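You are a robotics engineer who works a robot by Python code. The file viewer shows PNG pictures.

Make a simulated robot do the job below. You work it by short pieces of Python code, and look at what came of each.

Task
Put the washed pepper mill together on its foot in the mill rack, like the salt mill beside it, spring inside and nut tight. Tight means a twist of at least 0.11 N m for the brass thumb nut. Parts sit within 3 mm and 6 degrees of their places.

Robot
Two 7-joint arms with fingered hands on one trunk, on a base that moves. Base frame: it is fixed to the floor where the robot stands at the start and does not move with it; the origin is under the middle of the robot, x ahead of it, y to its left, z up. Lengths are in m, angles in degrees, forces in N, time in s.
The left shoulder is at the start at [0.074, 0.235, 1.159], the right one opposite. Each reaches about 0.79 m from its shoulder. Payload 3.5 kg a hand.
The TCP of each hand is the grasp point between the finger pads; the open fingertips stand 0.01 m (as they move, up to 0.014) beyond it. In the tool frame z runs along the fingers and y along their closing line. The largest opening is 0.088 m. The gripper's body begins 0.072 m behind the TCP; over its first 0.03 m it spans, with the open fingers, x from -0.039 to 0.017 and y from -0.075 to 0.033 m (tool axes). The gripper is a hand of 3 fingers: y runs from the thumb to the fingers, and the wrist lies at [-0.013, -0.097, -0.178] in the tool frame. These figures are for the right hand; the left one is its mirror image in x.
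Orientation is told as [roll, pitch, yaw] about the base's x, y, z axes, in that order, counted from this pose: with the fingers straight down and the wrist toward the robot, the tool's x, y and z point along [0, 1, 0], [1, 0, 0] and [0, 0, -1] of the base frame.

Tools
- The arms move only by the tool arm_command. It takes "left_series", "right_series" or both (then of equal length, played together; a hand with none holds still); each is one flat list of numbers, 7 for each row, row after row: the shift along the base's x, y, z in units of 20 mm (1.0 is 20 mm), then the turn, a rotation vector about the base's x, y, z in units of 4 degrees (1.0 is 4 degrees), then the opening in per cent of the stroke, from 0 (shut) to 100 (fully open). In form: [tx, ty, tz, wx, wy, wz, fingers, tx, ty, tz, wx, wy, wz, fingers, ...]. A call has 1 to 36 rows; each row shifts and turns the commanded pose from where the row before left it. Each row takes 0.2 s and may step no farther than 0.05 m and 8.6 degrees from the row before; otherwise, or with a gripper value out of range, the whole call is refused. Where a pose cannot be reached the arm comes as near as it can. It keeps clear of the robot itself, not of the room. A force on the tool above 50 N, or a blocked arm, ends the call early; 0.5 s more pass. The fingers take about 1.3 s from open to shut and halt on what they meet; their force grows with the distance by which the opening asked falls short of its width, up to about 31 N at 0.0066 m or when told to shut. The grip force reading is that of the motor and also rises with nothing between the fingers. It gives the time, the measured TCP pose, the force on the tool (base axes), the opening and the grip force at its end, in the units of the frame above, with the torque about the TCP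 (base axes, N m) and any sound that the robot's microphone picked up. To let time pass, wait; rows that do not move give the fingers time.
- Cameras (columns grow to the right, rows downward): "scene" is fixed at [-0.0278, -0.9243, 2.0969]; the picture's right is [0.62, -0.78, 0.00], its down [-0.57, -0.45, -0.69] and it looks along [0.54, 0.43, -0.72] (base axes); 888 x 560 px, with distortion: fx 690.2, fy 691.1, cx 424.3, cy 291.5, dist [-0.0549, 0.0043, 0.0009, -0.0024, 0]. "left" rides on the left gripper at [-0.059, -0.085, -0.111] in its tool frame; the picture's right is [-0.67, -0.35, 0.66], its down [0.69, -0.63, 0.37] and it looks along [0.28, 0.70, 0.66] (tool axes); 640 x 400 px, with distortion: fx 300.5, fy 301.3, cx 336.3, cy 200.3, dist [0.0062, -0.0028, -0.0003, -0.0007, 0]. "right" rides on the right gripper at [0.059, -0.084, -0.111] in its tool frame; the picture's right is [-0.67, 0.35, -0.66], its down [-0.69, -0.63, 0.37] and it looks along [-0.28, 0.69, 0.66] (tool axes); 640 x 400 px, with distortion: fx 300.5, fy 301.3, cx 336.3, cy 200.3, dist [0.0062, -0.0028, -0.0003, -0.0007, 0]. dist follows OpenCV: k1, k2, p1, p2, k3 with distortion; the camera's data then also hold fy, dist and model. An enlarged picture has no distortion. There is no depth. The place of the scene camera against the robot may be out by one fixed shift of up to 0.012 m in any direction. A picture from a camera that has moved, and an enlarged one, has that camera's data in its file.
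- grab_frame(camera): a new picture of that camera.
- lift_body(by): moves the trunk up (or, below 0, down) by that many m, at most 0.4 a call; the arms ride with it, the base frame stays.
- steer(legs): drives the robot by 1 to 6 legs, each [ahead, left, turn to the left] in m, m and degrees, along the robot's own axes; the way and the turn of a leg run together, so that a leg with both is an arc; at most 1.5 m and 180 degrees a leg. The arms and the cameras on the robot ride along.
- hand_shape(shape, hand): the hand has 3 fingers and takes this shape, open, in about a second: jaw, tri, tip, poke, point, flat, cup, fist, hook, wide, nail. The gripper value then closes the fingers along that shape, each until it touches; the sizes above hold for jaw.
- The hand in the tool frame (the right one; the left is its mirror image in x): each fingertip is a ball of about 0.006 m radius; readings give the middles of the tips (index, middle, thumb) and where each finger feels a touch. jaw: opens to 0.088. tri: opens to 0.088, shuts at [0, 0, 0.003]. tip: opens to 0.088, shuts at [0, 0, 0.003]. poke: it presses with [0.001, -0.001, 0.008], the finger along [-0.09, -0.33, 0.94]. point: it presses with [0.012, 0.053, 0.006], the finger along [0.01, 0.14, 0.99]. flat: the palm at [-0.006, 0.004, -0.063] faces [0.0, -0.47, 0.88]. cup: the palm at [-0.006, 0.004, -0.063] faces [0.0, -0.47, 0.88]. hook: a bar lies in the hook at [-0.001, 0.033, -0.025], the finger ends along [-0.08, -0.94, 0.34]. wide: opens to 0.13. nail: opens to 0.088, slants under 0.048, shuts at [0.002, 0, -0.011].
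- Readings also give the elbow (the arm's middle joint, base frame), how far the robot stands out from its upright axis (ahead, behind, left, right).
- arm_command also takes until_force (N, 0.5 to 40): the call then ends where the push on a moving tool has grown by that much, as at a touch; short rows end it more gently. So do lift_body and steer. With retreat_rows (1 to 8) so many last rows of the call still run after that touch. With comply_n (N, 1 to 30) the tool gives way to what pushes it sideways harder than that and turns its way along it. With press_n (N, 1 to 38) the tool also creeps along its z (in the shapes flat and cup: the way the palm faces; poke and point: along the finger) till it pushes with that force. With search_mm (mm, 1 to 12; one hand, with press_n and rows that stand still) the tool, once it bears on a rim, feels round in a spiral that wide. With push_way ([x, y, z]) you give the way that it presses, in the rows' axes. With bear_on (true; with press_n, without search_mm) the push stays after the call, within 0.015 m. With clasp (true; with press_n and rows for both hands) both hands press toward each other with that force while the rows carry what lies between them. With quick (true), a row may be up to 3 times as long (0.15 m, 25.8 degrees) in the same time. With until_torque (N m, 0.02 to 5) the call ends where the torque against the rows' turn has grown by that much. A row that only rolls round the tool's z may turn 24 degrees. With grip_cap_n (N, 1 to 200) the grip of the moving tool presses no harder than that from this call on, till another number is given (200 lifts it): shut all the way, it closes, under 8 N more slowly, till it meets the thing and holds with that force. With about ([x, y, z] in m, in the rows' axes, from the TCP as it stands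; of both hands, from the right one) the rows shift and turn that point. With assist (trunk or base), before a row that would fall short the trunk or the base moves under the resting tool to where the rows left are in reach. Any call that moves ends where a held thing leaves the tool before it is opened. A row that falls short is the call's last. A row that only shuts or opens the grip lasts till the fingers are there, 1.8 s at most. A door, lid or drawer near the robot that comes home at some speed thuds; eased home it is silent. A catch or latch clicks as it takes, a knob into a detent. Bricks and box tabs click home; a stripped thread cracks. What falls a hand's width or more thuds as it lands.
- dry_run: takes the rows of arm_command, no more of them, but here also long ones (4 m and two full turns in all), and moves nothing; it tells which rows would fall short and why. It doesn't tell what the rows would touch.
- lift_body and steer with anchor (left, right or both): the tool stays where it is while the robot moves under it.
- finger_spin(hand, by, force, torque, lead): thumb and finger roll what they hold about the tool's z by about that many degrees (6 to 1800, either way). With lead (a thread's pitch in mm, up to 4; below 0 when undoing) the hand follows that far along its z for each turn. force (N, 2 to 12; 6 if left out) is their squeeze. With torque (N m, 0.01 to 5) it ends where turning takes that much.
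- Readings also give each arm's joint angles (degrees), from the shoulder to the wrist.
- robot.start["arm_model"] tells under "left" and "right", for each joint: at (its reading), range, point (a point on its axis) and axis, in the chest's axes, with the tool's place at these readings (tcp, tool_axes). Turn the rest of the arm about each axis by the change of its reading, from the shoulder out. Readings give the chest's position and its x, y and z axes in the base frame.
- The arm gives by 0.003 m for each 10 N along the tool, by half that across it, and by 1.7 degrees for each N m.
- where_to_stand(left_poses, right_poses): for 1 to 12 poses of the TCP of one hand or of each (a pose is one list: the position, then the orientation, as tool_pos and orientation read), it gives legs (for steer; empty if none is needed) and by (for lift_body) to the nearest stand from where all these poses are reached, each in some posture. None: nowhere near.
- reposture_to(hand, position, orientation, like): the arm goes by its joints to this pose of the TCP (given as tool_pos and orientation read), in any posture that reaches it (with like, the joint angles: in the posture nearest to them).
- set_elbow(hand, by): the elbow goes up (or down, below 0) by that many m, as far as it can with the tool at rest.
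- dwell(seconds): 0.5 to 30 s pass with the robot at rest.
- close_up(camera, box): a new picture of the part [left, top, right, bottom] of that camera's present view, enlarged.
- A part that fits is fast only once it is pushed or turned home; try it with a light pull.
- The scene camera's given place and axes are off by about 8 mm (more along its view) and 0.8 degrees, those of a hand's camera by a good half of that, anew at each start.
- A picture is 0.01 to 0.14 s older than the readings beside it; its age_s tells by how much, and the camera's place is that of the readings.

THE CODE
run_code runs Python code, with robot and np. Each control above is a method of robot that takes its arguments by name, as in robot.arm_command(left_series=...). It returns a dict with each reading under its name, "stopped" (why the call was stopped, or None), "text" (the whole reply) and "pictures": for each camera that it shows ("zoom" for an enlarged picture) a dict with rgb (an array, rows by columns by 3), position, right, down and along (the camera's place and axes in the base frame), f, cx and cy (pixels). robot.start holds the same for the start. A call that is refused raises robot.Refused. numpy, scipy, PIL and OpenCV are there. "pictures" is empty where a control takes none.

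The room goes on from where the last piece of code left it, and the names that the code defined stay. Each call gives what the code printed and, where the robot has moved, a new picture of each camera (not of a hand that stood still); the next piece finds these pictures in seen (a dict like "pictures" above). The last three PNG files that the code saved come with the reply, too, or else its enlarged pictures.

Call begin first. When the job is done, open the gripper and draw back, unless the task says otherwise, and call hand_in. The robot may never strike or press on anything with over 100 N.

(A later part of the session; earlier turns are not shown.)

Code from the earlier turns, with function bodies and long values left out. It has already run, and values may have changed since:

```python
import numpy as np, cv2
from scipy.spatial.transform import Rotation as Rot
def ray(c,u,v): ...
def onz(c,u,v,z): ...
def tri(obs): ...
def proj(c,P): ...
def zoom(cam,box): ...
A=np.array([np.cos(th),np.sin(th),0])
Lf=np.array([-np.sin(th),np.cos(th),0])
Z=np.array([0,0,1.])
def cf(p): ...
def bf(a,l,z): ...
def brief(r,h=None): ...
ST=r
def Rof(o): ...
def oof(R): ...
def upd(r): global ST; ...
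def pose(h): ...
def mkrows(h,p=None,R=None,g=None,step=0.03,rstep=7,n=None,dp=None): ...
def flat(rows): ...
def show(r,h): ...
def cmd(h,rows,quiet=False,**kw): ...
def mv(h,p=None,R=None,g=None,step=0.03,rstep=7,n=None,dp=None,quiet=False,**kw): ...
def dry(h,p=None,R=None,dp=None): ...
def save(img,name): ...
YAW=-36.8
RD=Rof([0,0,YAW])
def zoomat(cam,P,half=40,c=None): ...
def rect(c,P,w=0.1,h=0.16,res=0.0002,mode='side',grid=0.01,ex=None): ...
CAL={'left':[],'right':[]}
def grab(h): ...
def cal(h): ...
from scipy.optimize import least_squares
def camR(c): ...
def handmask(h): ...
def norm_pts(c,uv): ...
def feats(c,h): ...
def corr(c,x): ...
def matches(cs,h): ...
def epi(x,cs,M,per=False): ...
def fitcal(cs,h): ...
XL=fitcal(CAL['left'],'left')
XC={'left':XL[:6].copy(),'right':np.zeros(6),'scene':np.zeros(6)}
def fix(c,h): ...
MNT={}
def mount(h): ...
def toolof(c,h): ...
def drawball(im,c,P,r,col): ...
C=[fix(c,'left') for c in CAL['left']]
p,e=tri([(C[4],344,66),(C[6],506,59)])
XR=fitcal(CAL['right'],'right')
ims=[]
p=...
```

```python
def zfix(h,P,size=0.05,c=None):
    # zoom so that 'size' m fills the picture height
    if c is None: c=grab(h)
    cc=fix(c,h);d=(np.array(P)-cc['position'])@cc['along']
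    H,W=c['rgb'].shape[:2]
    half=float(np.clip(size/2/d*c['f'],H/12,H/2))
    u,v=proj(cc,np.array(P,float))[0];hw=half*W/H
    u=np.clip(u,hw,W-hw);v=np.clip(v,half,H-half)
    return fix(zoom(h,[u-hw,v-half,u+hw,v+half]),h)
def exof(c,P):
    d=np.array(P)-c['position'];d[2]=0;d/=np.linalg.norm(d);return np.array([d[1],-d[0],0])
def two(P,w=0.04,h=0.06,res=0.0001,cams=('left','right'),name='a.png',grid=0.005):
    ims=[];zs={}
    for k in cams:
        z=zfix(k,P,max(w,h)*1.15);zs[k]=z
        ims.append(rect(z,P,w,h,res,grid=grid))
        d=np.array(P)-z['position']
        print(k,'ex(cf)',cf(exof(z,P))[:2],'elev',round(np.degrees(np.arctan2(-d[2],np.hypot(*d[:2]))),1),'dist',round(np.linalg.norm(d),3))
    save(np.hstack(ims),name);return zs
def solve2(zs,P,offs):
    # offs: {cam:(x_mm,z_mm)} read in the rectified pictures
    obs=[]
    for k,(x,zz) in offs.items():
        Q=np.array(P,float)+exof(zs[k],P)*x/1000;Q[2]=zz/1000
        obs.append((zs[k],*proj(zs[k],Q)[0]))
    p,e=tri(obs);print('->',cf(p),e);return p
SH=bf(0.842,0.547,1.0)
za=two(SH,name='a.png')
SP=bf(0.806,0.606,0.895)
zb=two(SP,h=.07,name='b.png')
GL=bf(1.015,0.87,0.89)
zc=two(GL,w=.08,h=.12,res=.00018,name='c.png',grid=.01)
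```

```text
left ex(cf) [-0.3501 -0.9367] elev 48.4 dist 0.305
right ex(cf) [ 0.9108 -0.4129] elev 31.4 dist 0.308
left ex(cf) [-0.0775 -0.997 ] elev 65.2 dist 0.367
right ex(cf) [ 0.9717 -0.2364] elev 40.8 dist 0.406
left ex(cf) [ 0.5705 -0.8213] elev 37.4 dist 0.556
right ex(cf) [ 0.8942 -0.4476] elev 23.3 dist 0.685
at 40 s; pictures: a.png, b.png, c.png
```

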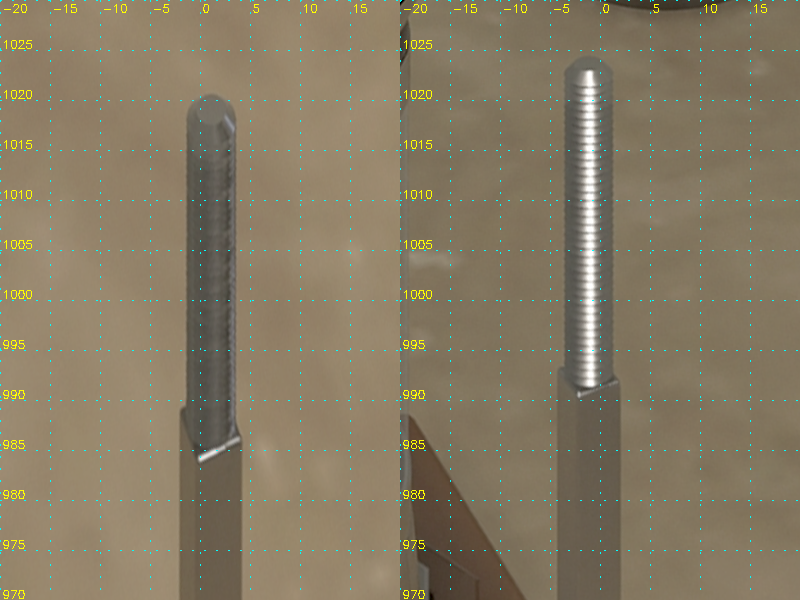

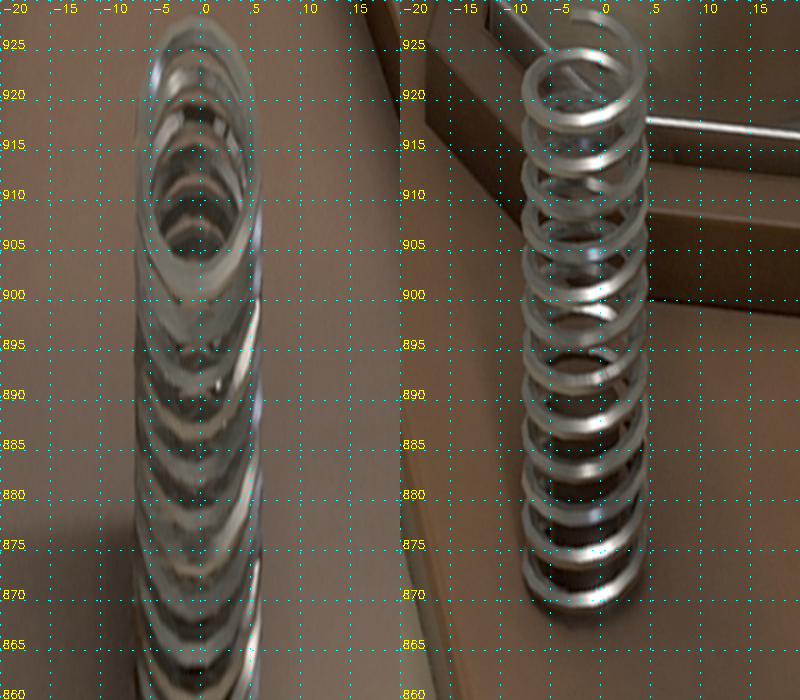

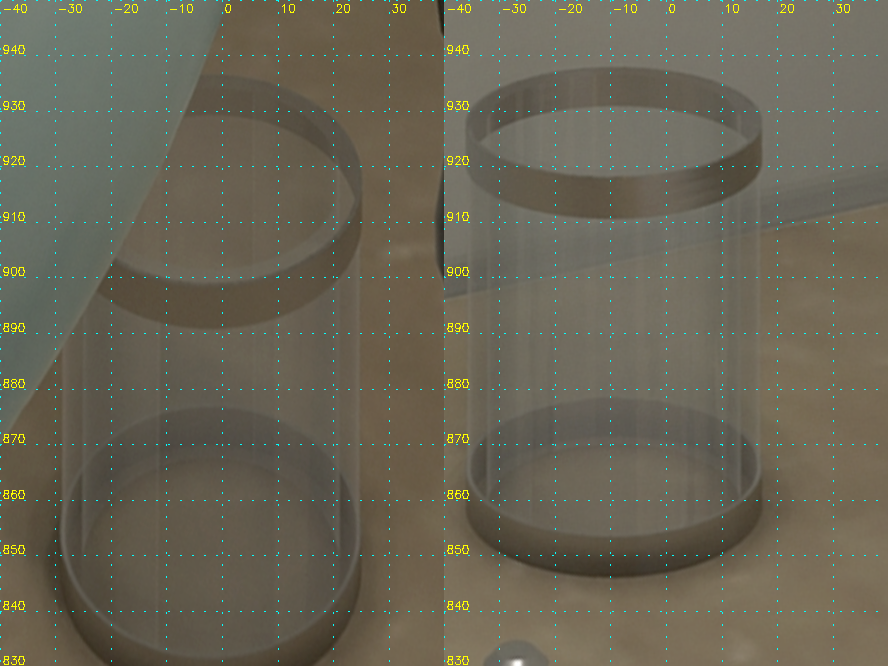

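```python
solve2(za,SH,{'left':(1.1,1019),'right':(-1.1,1023.4)})
solve2(zb,SP,{'left':(-0.3,916),'right':(-1.4,923)})
solve2(zc,GL,{'left':(-1.9,918),'right':(-9.4,928)})
p,e=tri([(C[0],336,52),(C[1],349,146),(C[2],327,229),(C[3],320,278),(C[7],357,224)]);print('salt nut',cf(p),e)
RS=Rof([15,0,YAW-50])
rows=mkrows('left',bf(0.79,0.60,1.10),RS)
print(robot.dry_run(left_series=flat(rows+[[0,0,-1,0,0,0,40]]*10))['text'])
RS2=Rof([15,0,YAW-40])
rows=mkrows('left',bf(0.79,0.60,1.10),RS2)
print(robot.dry_run(left_series=flat(rows+[[0,0,-1,0,0,0,40]]*10))['text'])
print(ST['left_joint angles'])
```

```text
-> [0.8399 0.547  1.0228] [0.0013, 0.0013]
-> [0.8039 0.6067 0.9222] [0.0009, 0.0009]
-> [0.9991 0.8606 0.9325] [0.0014, 0.0014]
salt nut [0.8381 0.6655 1.0238] [0.0022, 0.0016, 0.001, 0.0014, 0.0008]
every row is in reach
left fingertips at the last pose, as now bent (base frame): [[0.99, -0.043, 0.898], [1.004, -0.043, 0.901], [0.989, 0.057, 0.9]]
every row is in reach
left fingertips at the last pose, as now bent (base frame): [[0.999, -0.042, 0.898], [1.012, -0.04, 0.901], [0.98, 0.055, 0.901]]
[-18.9, 112.3, 42.0, 109.4, 117.0, -73.5, 52.1]
at 40 s; pictures: scene
```

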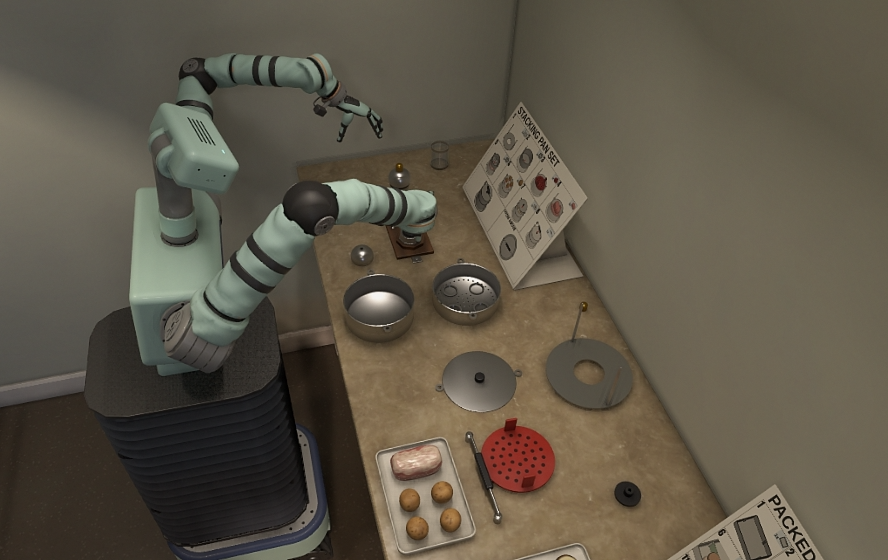

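```python
RS=Rof([18,0,YAW-50])
SPR=bf(0.8052,0.6065,0.919)
mv('left',bf(0.77,0.60,1.11),RS,g=40,rstep=6)
mv('left',bf(0.79,0.594,1.02),RS,step=.02)
mv('left',bf(0.79,0.594,0.97),RS,step=.012)
print(ST['left_joint angles'],ST['left_fingertips'],cf(ST['left_elbow']))
zb=two(bf(0.8052,0.6065,0.91),h=.07,name='b.png')
z=zfix('right',bf(.81,.62,.98),.2);save(z['rgb'],'c.png')
```

```text
left t 42.2 cf [0.7708 0.5985 1.1104] o [18.1, 0.0, -86.6] F [0.2, 0.1, 0.0] T [-0.01, 0.03, 0.02] gap 0.0323 gf 0.1 | stopped: None ["left joints allow a turn about the tool's z of: [60.0, -110.0]"] {}
left t 43.7 cf [0.7898 0.5953 1.0198] o [17.8, 0.0, -87.1] F [-0.5, 0.3, 0.0] T [0.01, -0.02, -0.03] gap 0.0323 gf 0.0 | stopped: None ["left joints allow a turn about the tool's z of: [60.0, 0.0]"] {}
left t 45.1 cf [0.7891 0.593  0.9695] o [17.9, -0.3, -86.5] F [-0.4, 0.5, 1.8] T [0.01, 0.04, 0.0] gap 0.0323 gf 0.0 | stopped: None ["left joints allow a turn about the tool's z of: [0.0, 0.0]"] {}
[-47.5, 134.8, 38.7, 109.0, 107.4, -18.7, -8.4] [[-0.0057, 0.0236, 0.0044], [0.0086, 0.023, 0.003], [-0.0006, -0.0244, 0.0034]] [0.4709 0.7495 1.2922]
left ex(cf) [ 0.0439 -0.999 ] elev 45.1 dist 0.203
right ex(cf) [ 0.9711 -0.2388] elev 39.0 dist 0.398
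at 45 s; pictures: scene, left, b.png, c.png
```

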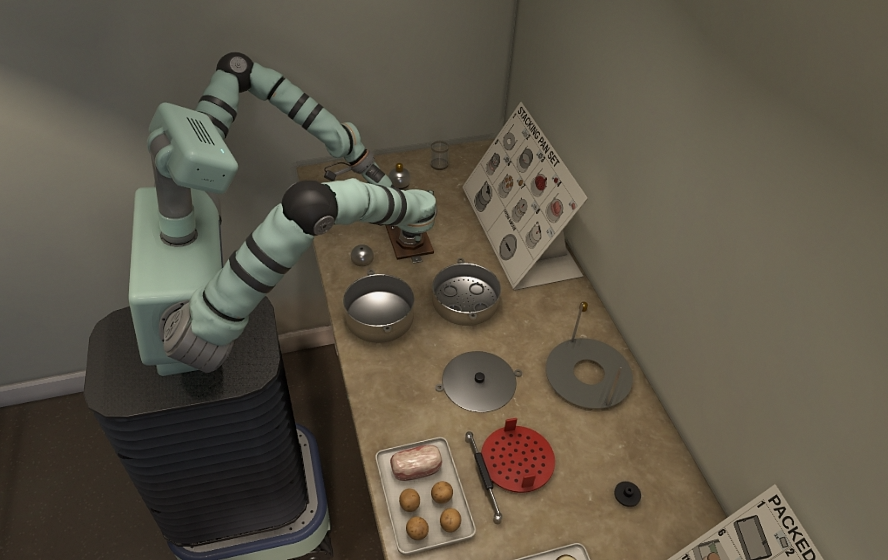

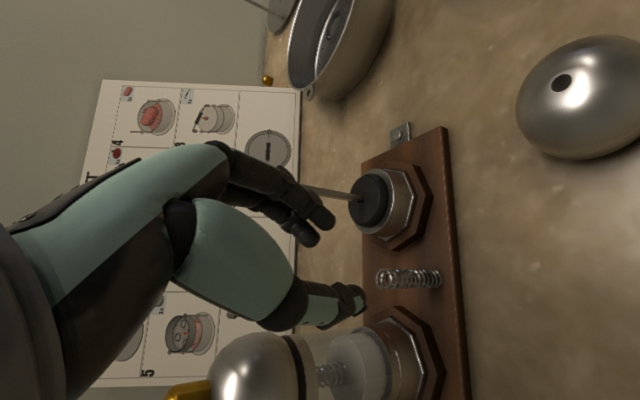

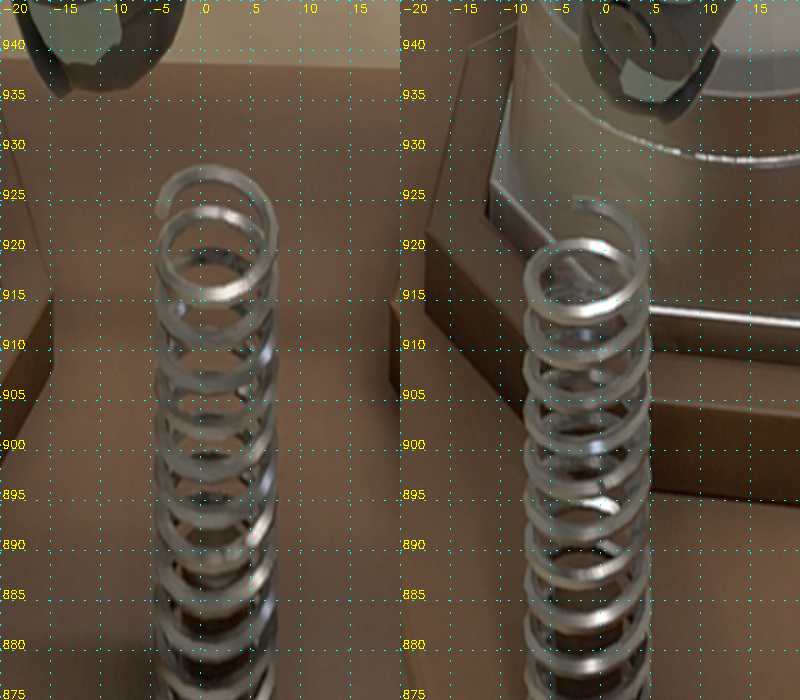

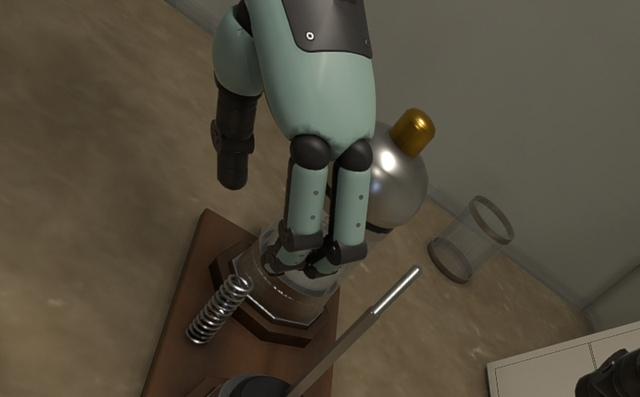

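```python
p=solve2(zb,bf(0.8052,0.6065,0.91),{'left':(1.6,921),'right':(-1.2,918.5)})
def tp(h):
    c=grab(h);return toolof(c,h)
GP=np.array([0.001,0,0.0035])
def at(P,R,off): return np.array(P)-R@np.array(off)
tgt=at(bf(0.8042,0.6052,0.908),RS,GP)
dry('left',tgt,RS)
mv('left',tgt+Z*0.03-0.004*(RS[:,0]*[1,1,0]),RS,step=.01)
print(ST['left_joint angles'],cf(tp('left')[0]),cf(tgt))
z=zfix('right',bf(.81,.61,.96),.14);save(z['rgb'],'c.png')
z=zfix('left',bf(.81,.61,.94),.14);save(z['rgb'],'b.png')
```

```text
-> [0.804  0.6045 0.9211] [0.0009, 0.0009]
every row is in reach
left fingertips at the last pose, as now bent (base frame): [[1.003, -0.021, 0.907], [1.016, -0.02, 0.913], [1.005, 0.027, 0.91]]
left t 46.4 cf [0.8017 0.601  0.9432] o [18.3, -0.2, -86.5] F [-0.4, -0.5, -0.8] T [-0.03, -0.01, 0.01] gap 0.0323 gf 0.1 | stopped: None ["left joints allow a turn about the tool's z of: [0.0, 0.0]"] {}
[-54.0, 137.7, 39.8, 104.9, 107.1, -13.7, -12.2] [0.8026 0.6016 0.9435] [0.8026 0.6039 0.911 ]
at 46 s; pictures: scene, left, c.png, b.png
```

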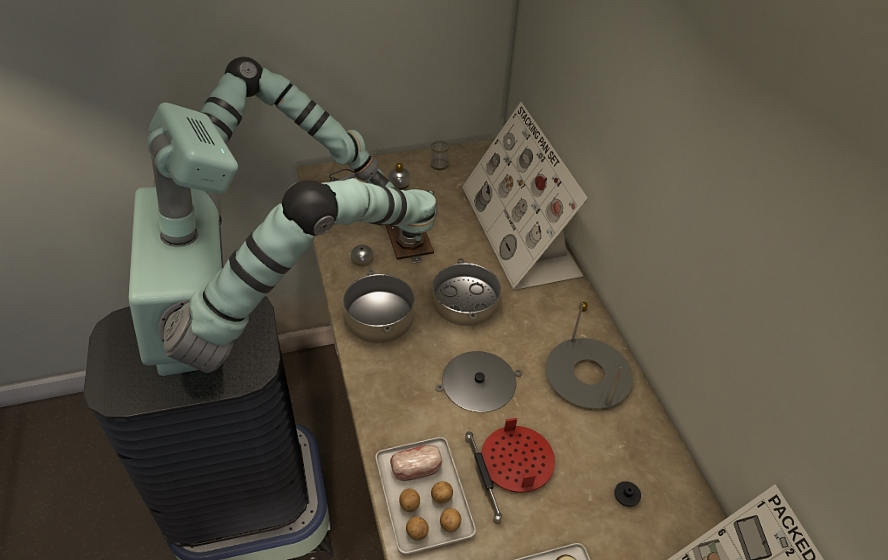

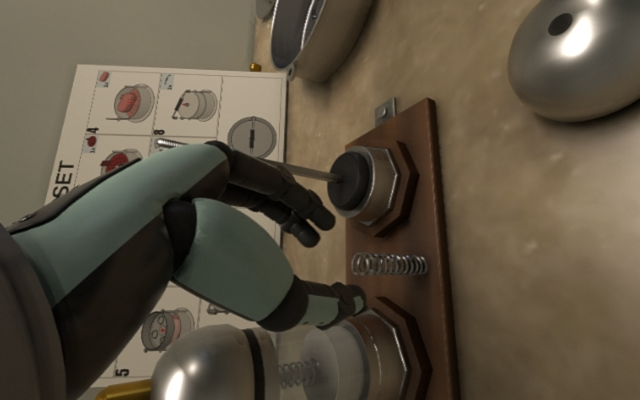

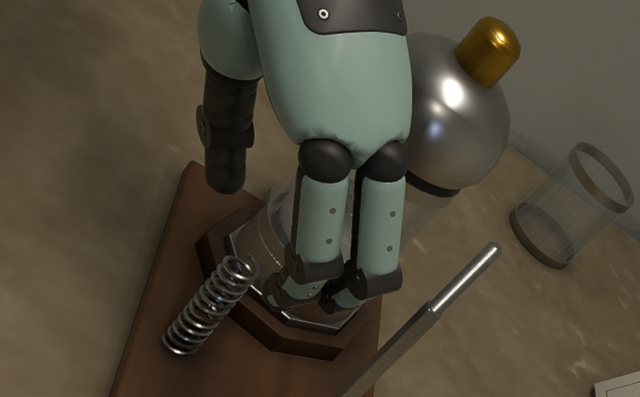

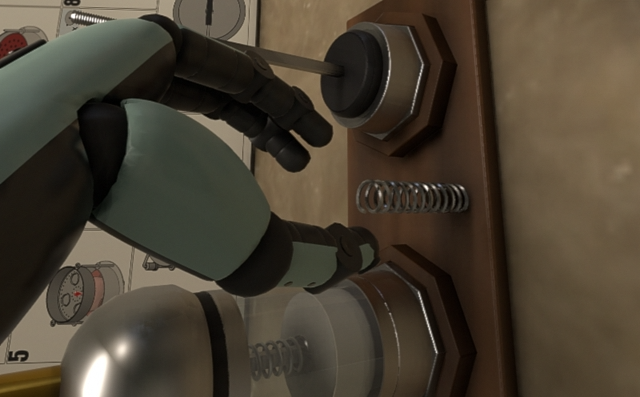

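```python
tgt=at(bf(0.8041,0.6048,0.908),RS,GP)
mv('left',tgt,RS,step=.005,until_force=4)
print(ST['left_joint angles'],cf(tp('left')[0]),cf(tgt))
def tipsdraw(z,h,im=None):
    if im is None: im=(255*(z['rgb']/255.)**.7).astype(np.uint8)
    p,R=tp(h)
    for t in ST[h+'_fingertips']: drawball(im,z,p+R@t,.006,(0,255,0))
    return im
zb=two(bf(0.8041,0.6048,0.905),w=.06,h=.06,res=.00012,name='a.png')
z=zfix('right',bf(.81,.61,.92),.1);save(tipsdraw(z,'left'),'c.png')
z=zfix('left',bf(.805,.605,.91),.08);save(tipsdraw(z,'left'),'b.png')
```

```text
left t 48.4 cf [0.8018 0.6056 0.91  ] o [17.9, 0.4, -87.0] F [-0.5, -0.7, -0.3] T [-0.05, -0.01, -0.02] gap 0.0323 gf 0.0 | stopped: None ["left joints allow a turn about the tool's z of: [0.0, 0.0]"] {}
[-59.4, 140.6, 39.5, 102.6, 105.7, -8.3, -14.4] [0.802  0.6043 0.9112] [0.8025 0.6035 0.911 ]
left ex(cf) [-0.0552 -0.9985] elev 34.6 dist 0.158
right ex(cf) [ 0.9714 -0.2373] elev 39.8 dist 0.4
at 48 s; pictures: scene, left, a.png, c.png, b.png
```

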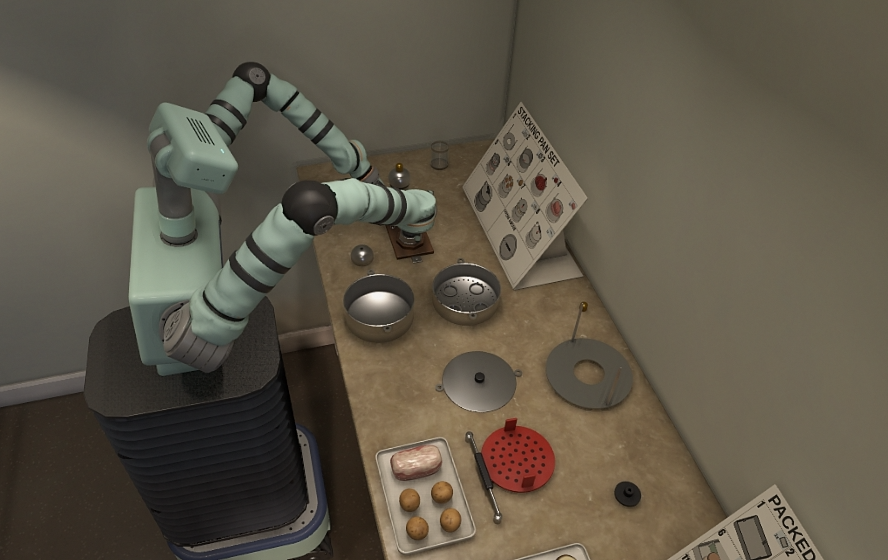

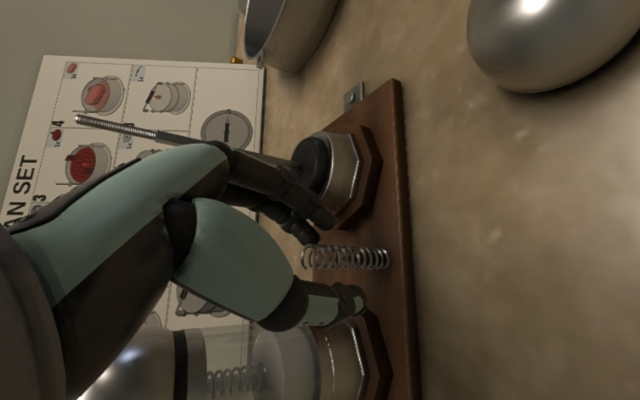

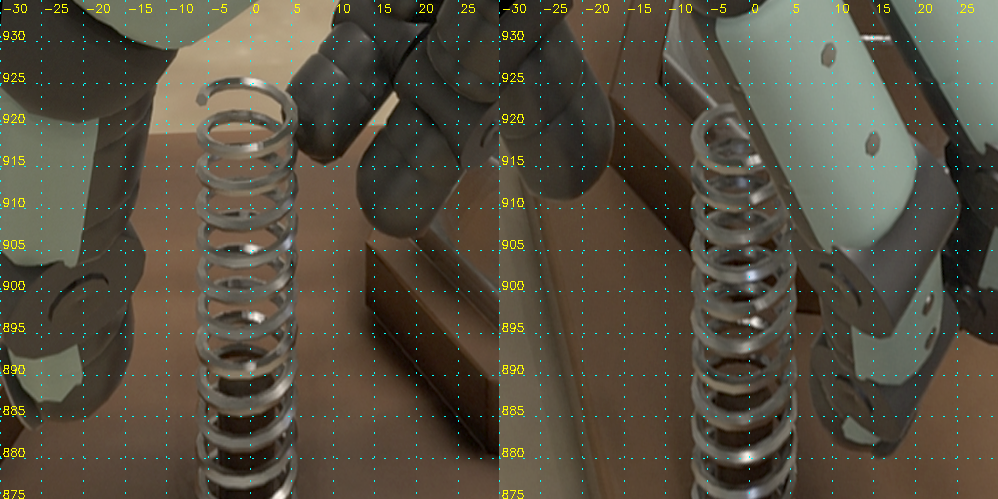

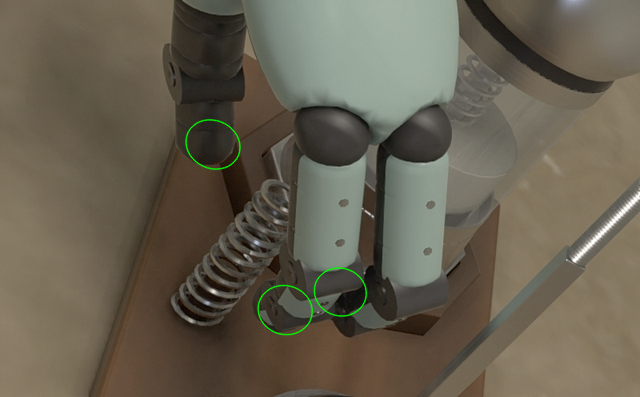

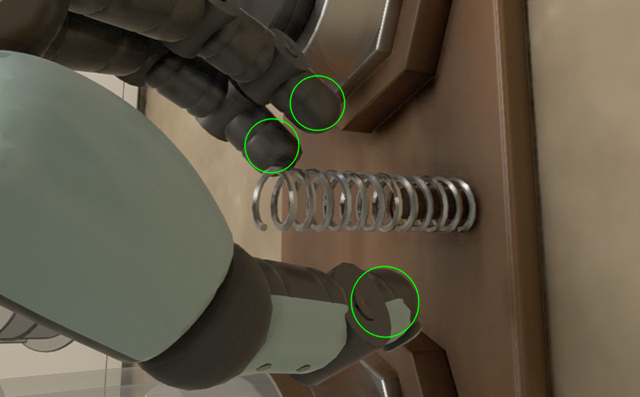

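```python
r=cmd('left',[[0,0,0,0,0,0,25]],grip_cap_n=4)
print(ST['left_fingertips'])
r=cmd('left',[[0,0,0,0,0,0,0]]*3,grip_cap_n=4)
print(r['text'])
zb=two(bf(0.8041,0.6048,0.90),w=.06,h=.08,res=.00012,name='a.png')
```

```text
left t 49.3 cf [0.802  0.6056 0.9099] o [17.9, 0.4, -87.0] F [-1.0, -0.3, 0.5] T [0.0, -0.02, -0.01] gap 0.0213 gf 0.1 | stopped: None ["left joints allow a turn about the tool's z of: [0.0, 0.0]"] {'left_mean force': [0.05, -0.13, 0.15]}
[[-0.0057, 0.0159, 0.0041], [0.0087, 0.0176, 0.0026], [0.0002, -0.0176, 0.003]]
left t 50.7 cf [0.8017 0.605  0.9104] o [17.9, 0.4, -87.0] F [-0.6, -0.2, 0.5] T [0.01, -0.01, -0.01] gap 0.0001 gf 2.6 | stopped: None ["left joints allow a turn about the tool's z of: [0.0, 0.0]"] {'left_mean force': [-0.71, -0.24, 0.12], 'left_touch': [[-0.0017, 0.0011, 0.0049], [0.0079, 0.0048, 0.0046], [0.0028, -0.0063, 0.0025]]}
time_s: 50.7
left_tool_pos: [1.0043, 0.0042, 0.9104]
left_orientation: [17.9, 0.4, -87.0]
left_ft_force: [-0.6, -0.2, 0.5]
left_mean force: [-0.71, -0.24, 0.12]
left_wrist_torque: [0.01, -0.01, -0.01]
left_finger_gap: 0.0001
left_grasp_force: 2.6
left_shape: jaw
left_fingertips: [[-0.0048, 0.0019, 0.0034], [0.0097, 0.0087, 0.004], [0.0003, -0.0101, 0.0029]]
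left_touch: [[-0.0017, 0.0011, 0.0049], [0.0079, 0.0048, 0.0046], [0.0028, -0.0063, 0.0025]]
left_joint angles: [-59.4, 140.6, 39.6, 102.6, 105.7, -8.4, -14.4]
left_elbow: [0.841, 0.2887, 1.2712]
right_tool_pos: [0.8925, -0.1936, 1.0806]
right_orientation: [0.3, -15.2, 27.8]
right_ft_force: [0.3, 0.3, 0.7]
right_mean force: [0.05, 0.13, 0.01]
right_wrist_torque: [0.0, -0.02, -0.01]
right_finger_gap: 0.0875
right_grasp_force: 0.2
right_shape: jaw
right_fingertips: [[0.0048, 0.0492, 0.0019], [-0.0091, 0.0498, 0.004], [0.0002, -0.0498, 0.0013]]
right_joint angles: [146.0, 22.7, -145.2, 85.5, -107.8, -29.4, -90.1]
right_elbow: [0.5273, -0.2454, 1.3791]
left joints allow a turn about the tool's z of: [0.0, 0.0]
trunk travel left (down, up): [-0.225, 0.23]
robot x, y, heading: [0.3965, 0.0631, -36.6]
stands out: [0.589, 0.246, 0.524, 0.297]
chest position: [0.4129, 0.0538, 1.1489]
chest axes: [[0.7953, -0.5893, -0.1425], [0.5952, 0.8035, -0.001], [0.1151, -0.084, 0.9898]]
left ex(cf) [-0.0504 -0.9987] elev 36.1 dist 0.161
right ex(cf) [ 0.9714 -0.2374] elev 40.3 dist 0.403
at 51 s; pictures: scene, left, a.png
```

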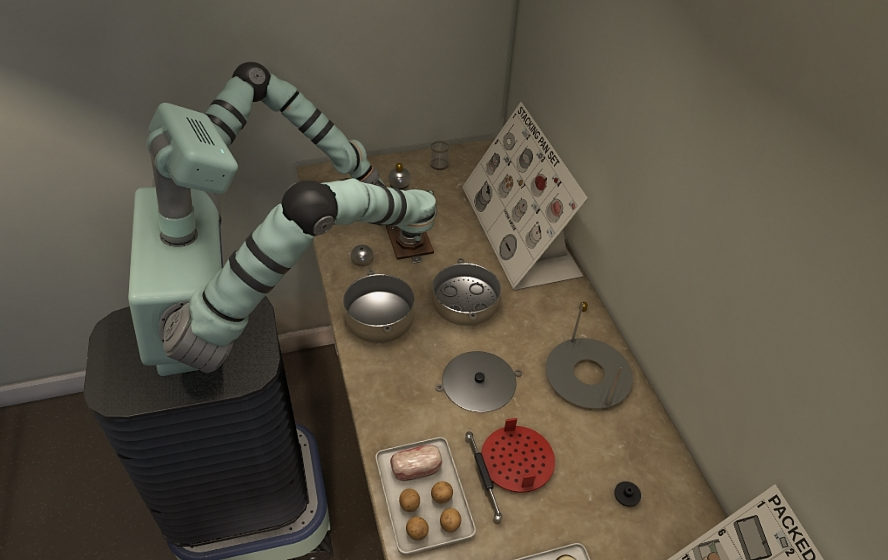

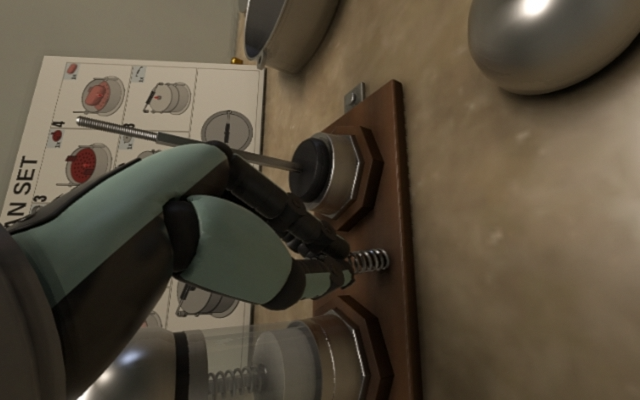

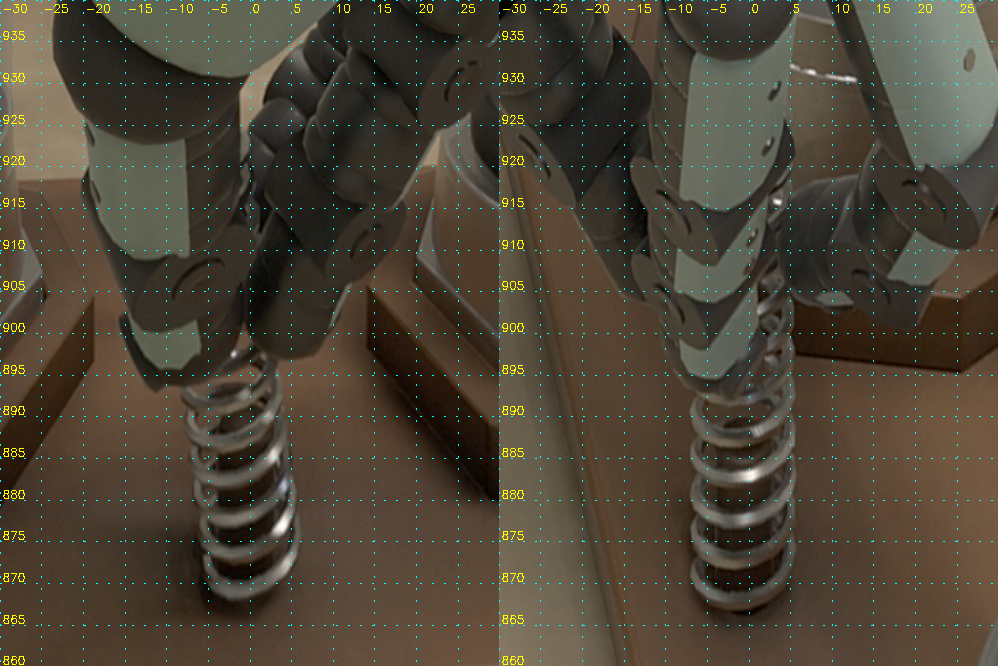

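```python
r=mv('left',dp=[0,0,0.006],step=.002)
print(ST['left_fingertips'])
r=upd(robot.dwell(seconds=1));show(r,'left');print(ST['left_fingertips'])
zb=two(bf(0.8041,0.6048,0.90),w=.06,h=.08,res=.00012,name='a.png')
```

```text
left t 52.0 cf [0.8004 0.6061 0.917 ] o [17.9, 0.4, -87.0] F [0.7, 1.0, 0.0] T [0.0, -0.01, 0.03] gap 0.0001 gf 3.9 | stopped: None ["left joints allow a turn about the tool's z of: [0.0, 0.0]"] {'left_touch': [[-0.0011, 0.0, 0.0045], [0.0077, 0.0048, 0.0037], [0.0019, -0.0057, 0.0027]]}
[[-0.0048, 0.0019, 0.0034], [0.0089, 0.0086, 0.004], [0.0003, -0.0101, 0.0029]]
left t 53.0 cf [0.8005 0.6061 0.9172] o [17.9, 0.4, -87.0] F [0.1, 0.2, 0.6] T [-0.03, 0.0, -0.01] gap 0.0001 gf 3.7 | stopped: None [] {'left_mean force': [-0.12, -0.37, -0.04], 'left_touch': [[-0.0009, -0.0003, 0.0049], [0.0072, 0.0041, 0.004], [0.0018, -0.0058, 0.003]]}
[[-0.0048, 0.0019, 0.0034], [0.0088, 0.0089, 0.0038], [0.0003, -0.0101, 0.0029]]
left ex(cf) [-0.0531 -0.9986] elev 37.4 dist 0.165
right ex(cf) [ 0.9715 -0.2369] elev 40.3 dist 0.403
at 53 s; pictures: scene, left, a.png
```

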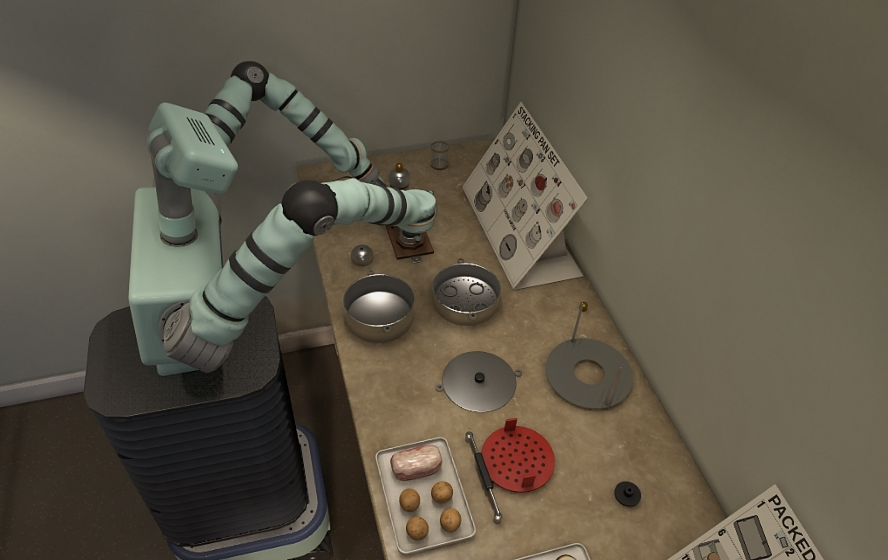

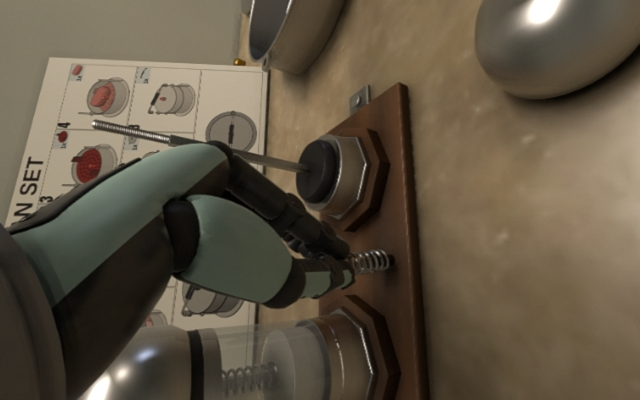

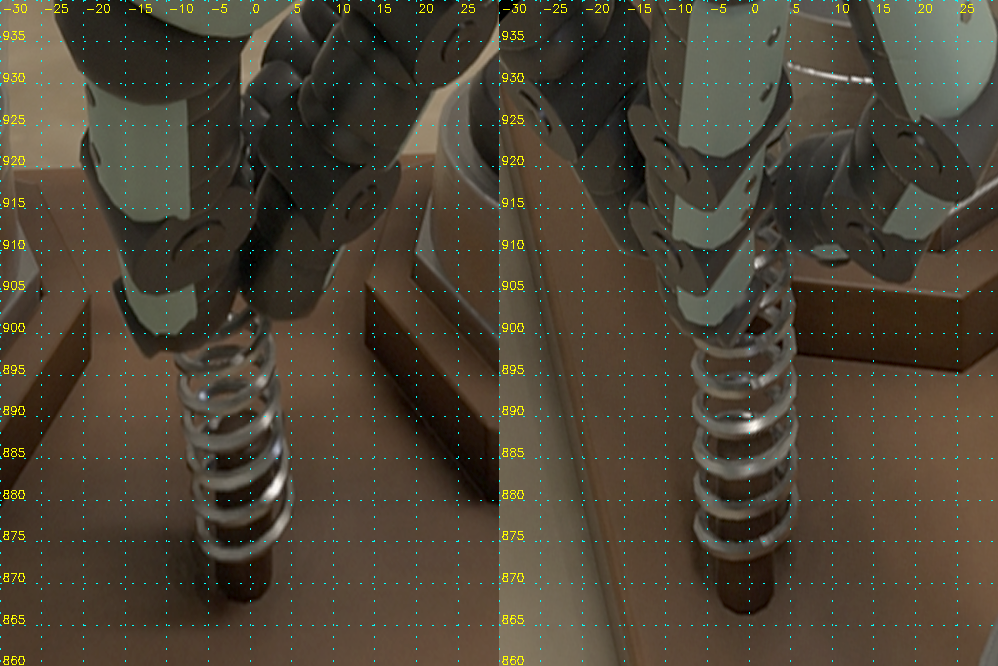

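```python
r=mv('left',dp=[0,0,0.010]+(-0.001*Lf),step=.002)
zb=two(bf(0.8041,0.6048,0.905),w=.06,h=.07,res=.00012,name='a.png')
r=mv('left',dp=[0,0,0.010],step=.002)
print(ST['left_fingertips'])
r=upd(robot.dwell(seconds=1));show(r,'left');print(ST['left_fingertips'])
zb=two(bf(0.8041,0.6048,0.915),w=.06,h=.07,res=.00012,name='b.png')
```

```text
left t 54.4 cf [0.8015 0.6035 0.9278] o [17.9, 0.4, -87.0] F [0.1, 0.6, 0.0] T [-0.01, 0.01, 0.0] gap 0.0001 gf 4.1 | stopped: None ["left joints allow a turn about the tool's z of: [0.0, 0.0]"] {'left_touch': [[-0.0007, 0.0003, 0.0052], [0.0085, 0.0054, 0.0036], [0.0019, -0.006, 0.0027]]}
left ex(cf) [-0.043  -0.9991] elev 39.4 dist 0.167
right ex(cf) [ 0.9715 -0.2371] elev 39.7 dist 0.4
left t 55.9 cf [0.8014 0.6046 0.9364] o [17.9, 0.4, -87.0] F [0.9, 1.0, -0.2] T [0.03, 0.02, 0.01] gap 0.0001 gf 3.6 | stopped: None ["left joints allow a turn about the tool's z of: [0.0, 0.0]"] {'left_touch': [[-0.001, -0.0006, 0.0051], [0.0085, 0.0052, 0.0038], [0.002, -0.0062, 0.0035]]}
[[-0.0048, 0.0019, 0.0034], [0.0088, 0.0089, 0.0038], [0.0003, -0.0101, 0.0029]]
left t 56.9 cf [0.8015 0.6047 0.9365] o [17.9, 0.4, -87.0] F [0.1, 0.4, 0.7] T [0.02, 0.01, -0.02] gap 0.0001 gf 4.1 | stopped: None [] {'left_mean force': [0.09, 0.14, 0.02], 'left_touch': [[-0.0008, 0.0, 0.0054], [0.0074, 0.0045, 0.0041], [0.0014, -0.0044, 0.0028]]}
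[[-0.0048, 0.0019, 0.0034], [0.0088, 0.0089, 0.0038], [0.0003, -0.0101, 0.0029]]
left ex(cf) [-0.0474 -0.9989] elev 39.1 dist 0.168
right ex(cf) [ 0.9715 -0.2369] elev 38.6 dist 0.393
at 57 s; pictures: scene, left, a.png, b.png
```

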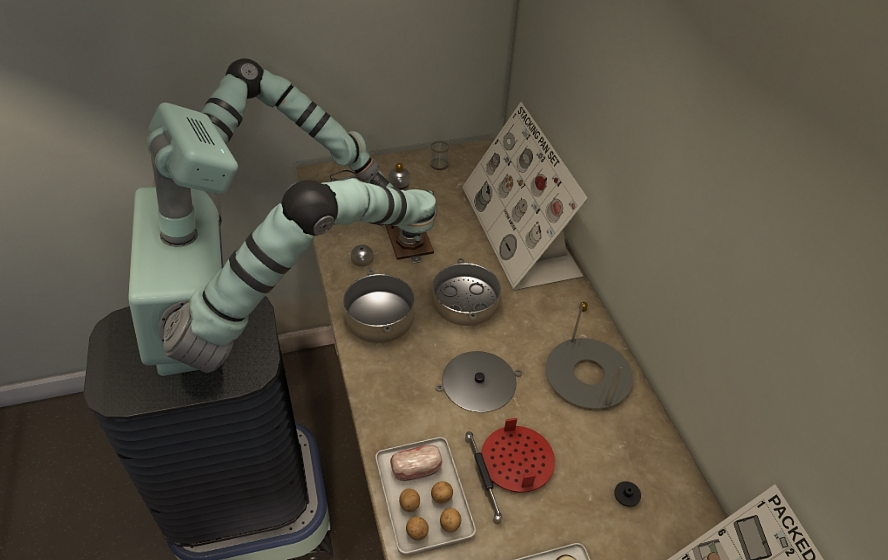

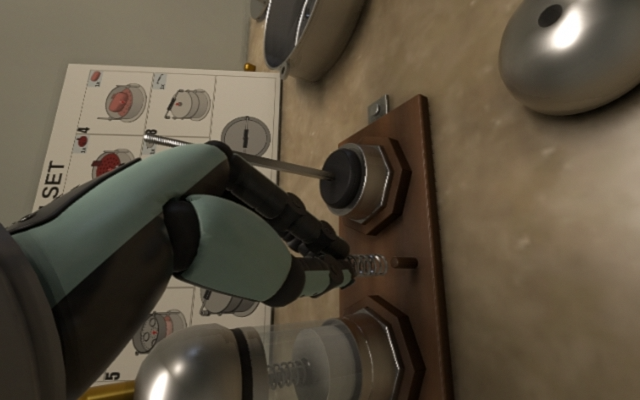

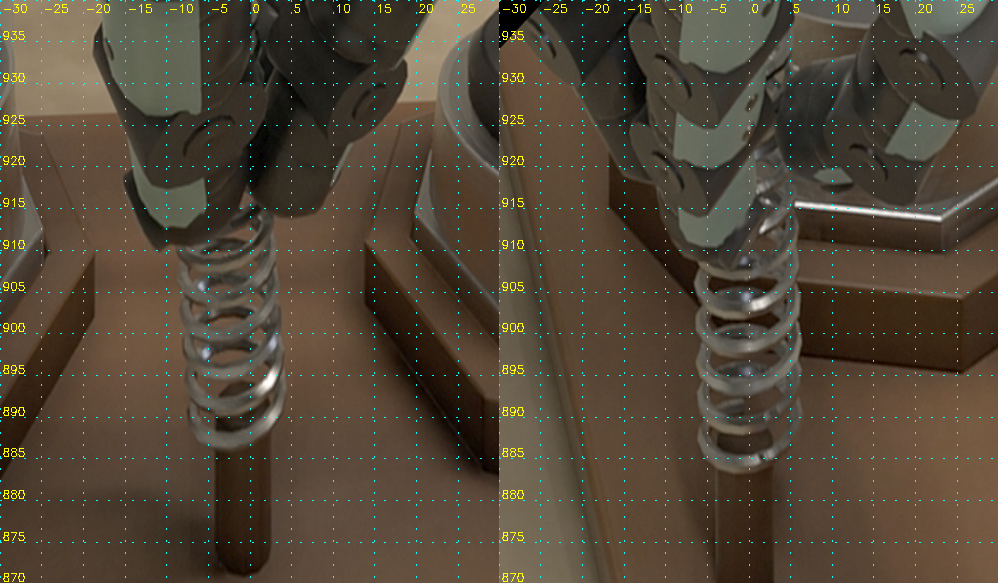

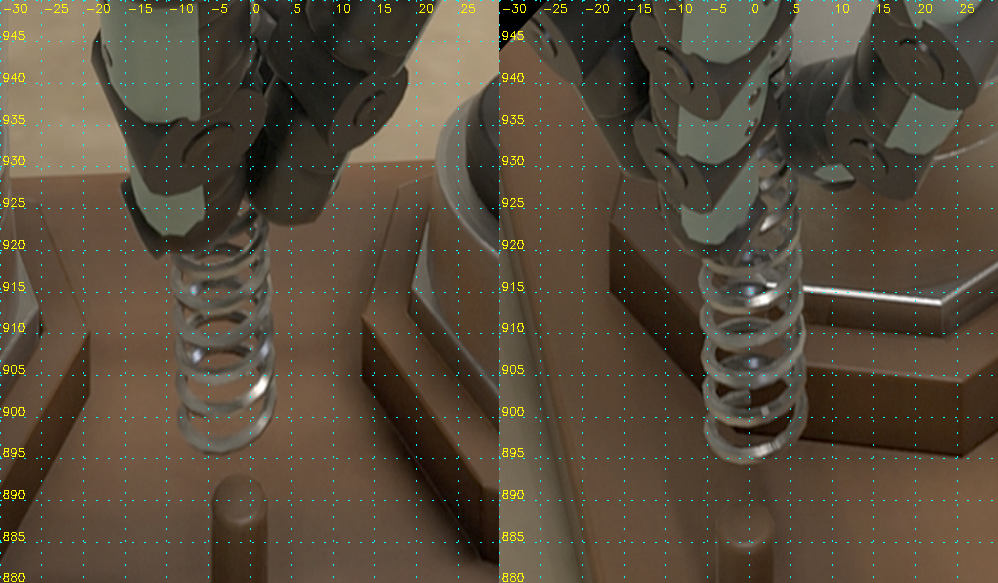

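```python
pb=solve2(zb,bf(0.8041,0.6048,0.915),{'left':(-3.0,900.5),'right':(0.7,898.5)})
p,R=tp('left');SB=R.T@(pb-p);print(SB)
mv('left',dp=Z*0.14-0.004*A,step=.012)
TIP=bf(0.8402,0.547,1.022)
mv('left',at(TIP+Z*0.011,RS,SB),RS,step=.012)
print(ST['left_joint angles'])
PT=bf(0.8402,0.547,1.025)
za=two(PT,w=.05,h=.07,res=.0001,name='a.png')
```

```text
-> [0.806  0.6072 0.8974] [0.0011, 0.0011]
[-0.0071 -0.0002  0.0398]
left t 59.7 cf [0.7955 0.6026 1.0774] o [17.9, 0.4, -87.0] F [0.6, -0.1, -0.5] T [-0.01, -0.05, -0.03] gap 0.0001 gf 2.9 | stopped: None ["left joints allow a turn about the tool's z of: [50.0, -110.0]"] {'left_touch': [[-0.0001, -0.0018, 0.004], [0.0079, 0.0049, 0.0039], [0.0015, -0.0046, 0.0036]]}
left t 61.4 cf [0.8368 0.5426 1.0729] o [18.0, 0.1, -86.9] F [-0.4, 0.2, -0.3] T [0.0, 0.01, 0.0] gap 0.0001 gf 2.8 | stopped: None ["left joints allow a turn about the tool's z of: [30.0, -10.0]"] {'left_touch': [[0.0007, -0.0013, 0.004], [0.0081, 0.0049, 0.0037], [0.0023, -0.0053, 0.0039]]}
[-44.6, 141.8, 52.4, 96.3, 128.9, -38.3, -11.2]
left ex(cf) [-0.0239 -0.9997] elev 45.1 dist 0.185
right ex(cf) [ 0.9113 -0.4118] elev 27.1 dist 0.297
at 61 s; pictures: scene, left, a.png
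```

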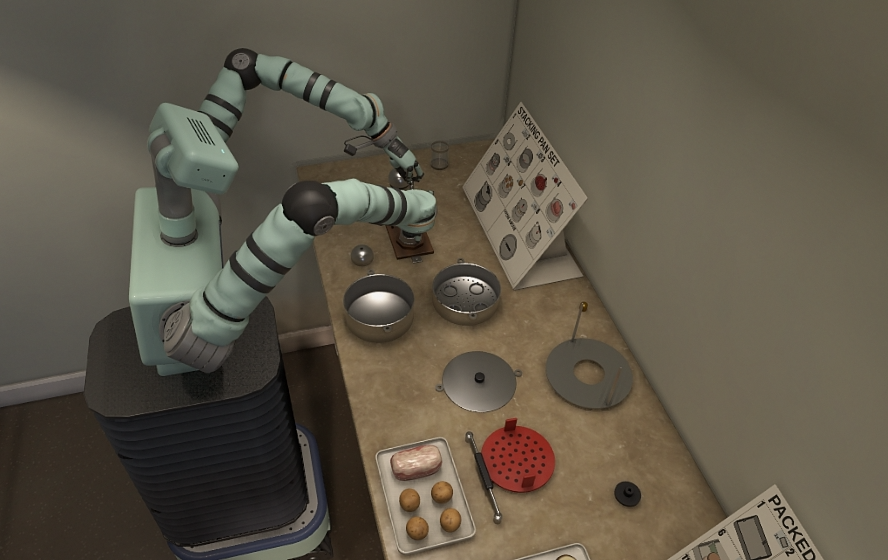

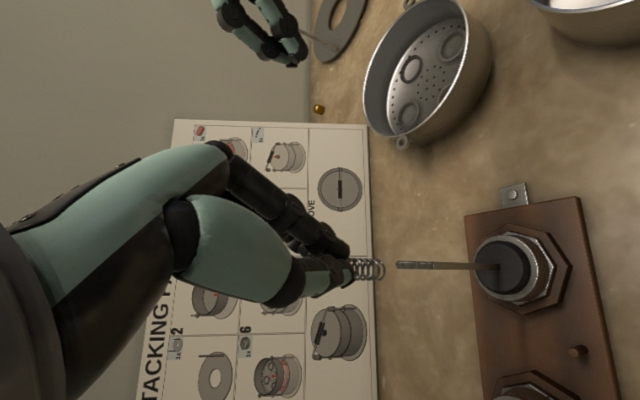

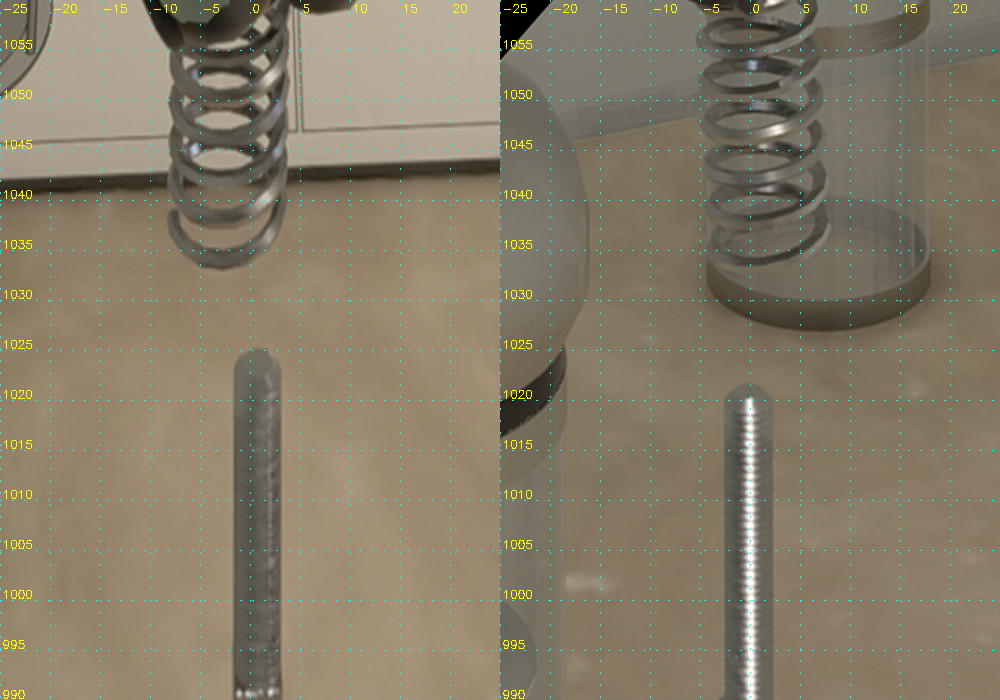

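```python
def shift2(zs,P,dl,dr,cams=('left','right')):
    M=np.array([exof(zs[k],P)[:2] for k in cams]);d=np.linalg.solve(M,np.array([dl,dr])/1000);d=np.r_[d,0];print('shift cf mm',cf(d)*1000);return d
d=shift2(za,PT,3.0,-1.9)
mv('left',dp=d-Z*0.009,step=.004)
print(ST['left_fingertips'])
za=two(PT,w=.05,h=.07,res=.0001,name='a.png')
```

```text
shift cf mm [-3.4043 -2.9196  0.    ]
left t 62.4 cf [0.8348 0.5412 1.0639] o [18.0, 0.0, -86.9] F [0.2, 0.0, 0.4] T [0.0, 0.02, 0.02] gap 0.0001 gf 3.2 | stopped: None ["left joints allow a turn about the tool's z of: [30.0, -10.0]"] {'left_touch': [[0.0002, -0.0003, 0.0042], [0.0076, 0.0048, 0.0046], [0.0022, -0.0059, 0.0037]]}
[[-0.0042, 0.0012, 0.0029], [0.0108, 0.0089, 0.0046], [0.0, -0.0093, 0.0035]]
left ex(cf) [-0.0159 -0.9999] elev 42.4 dist 0.18
right ex(cf) [ 0.9112 -0.4121] elev 27.2 dist 0.297
at 62 s; pictures: scene, left, a.png
```

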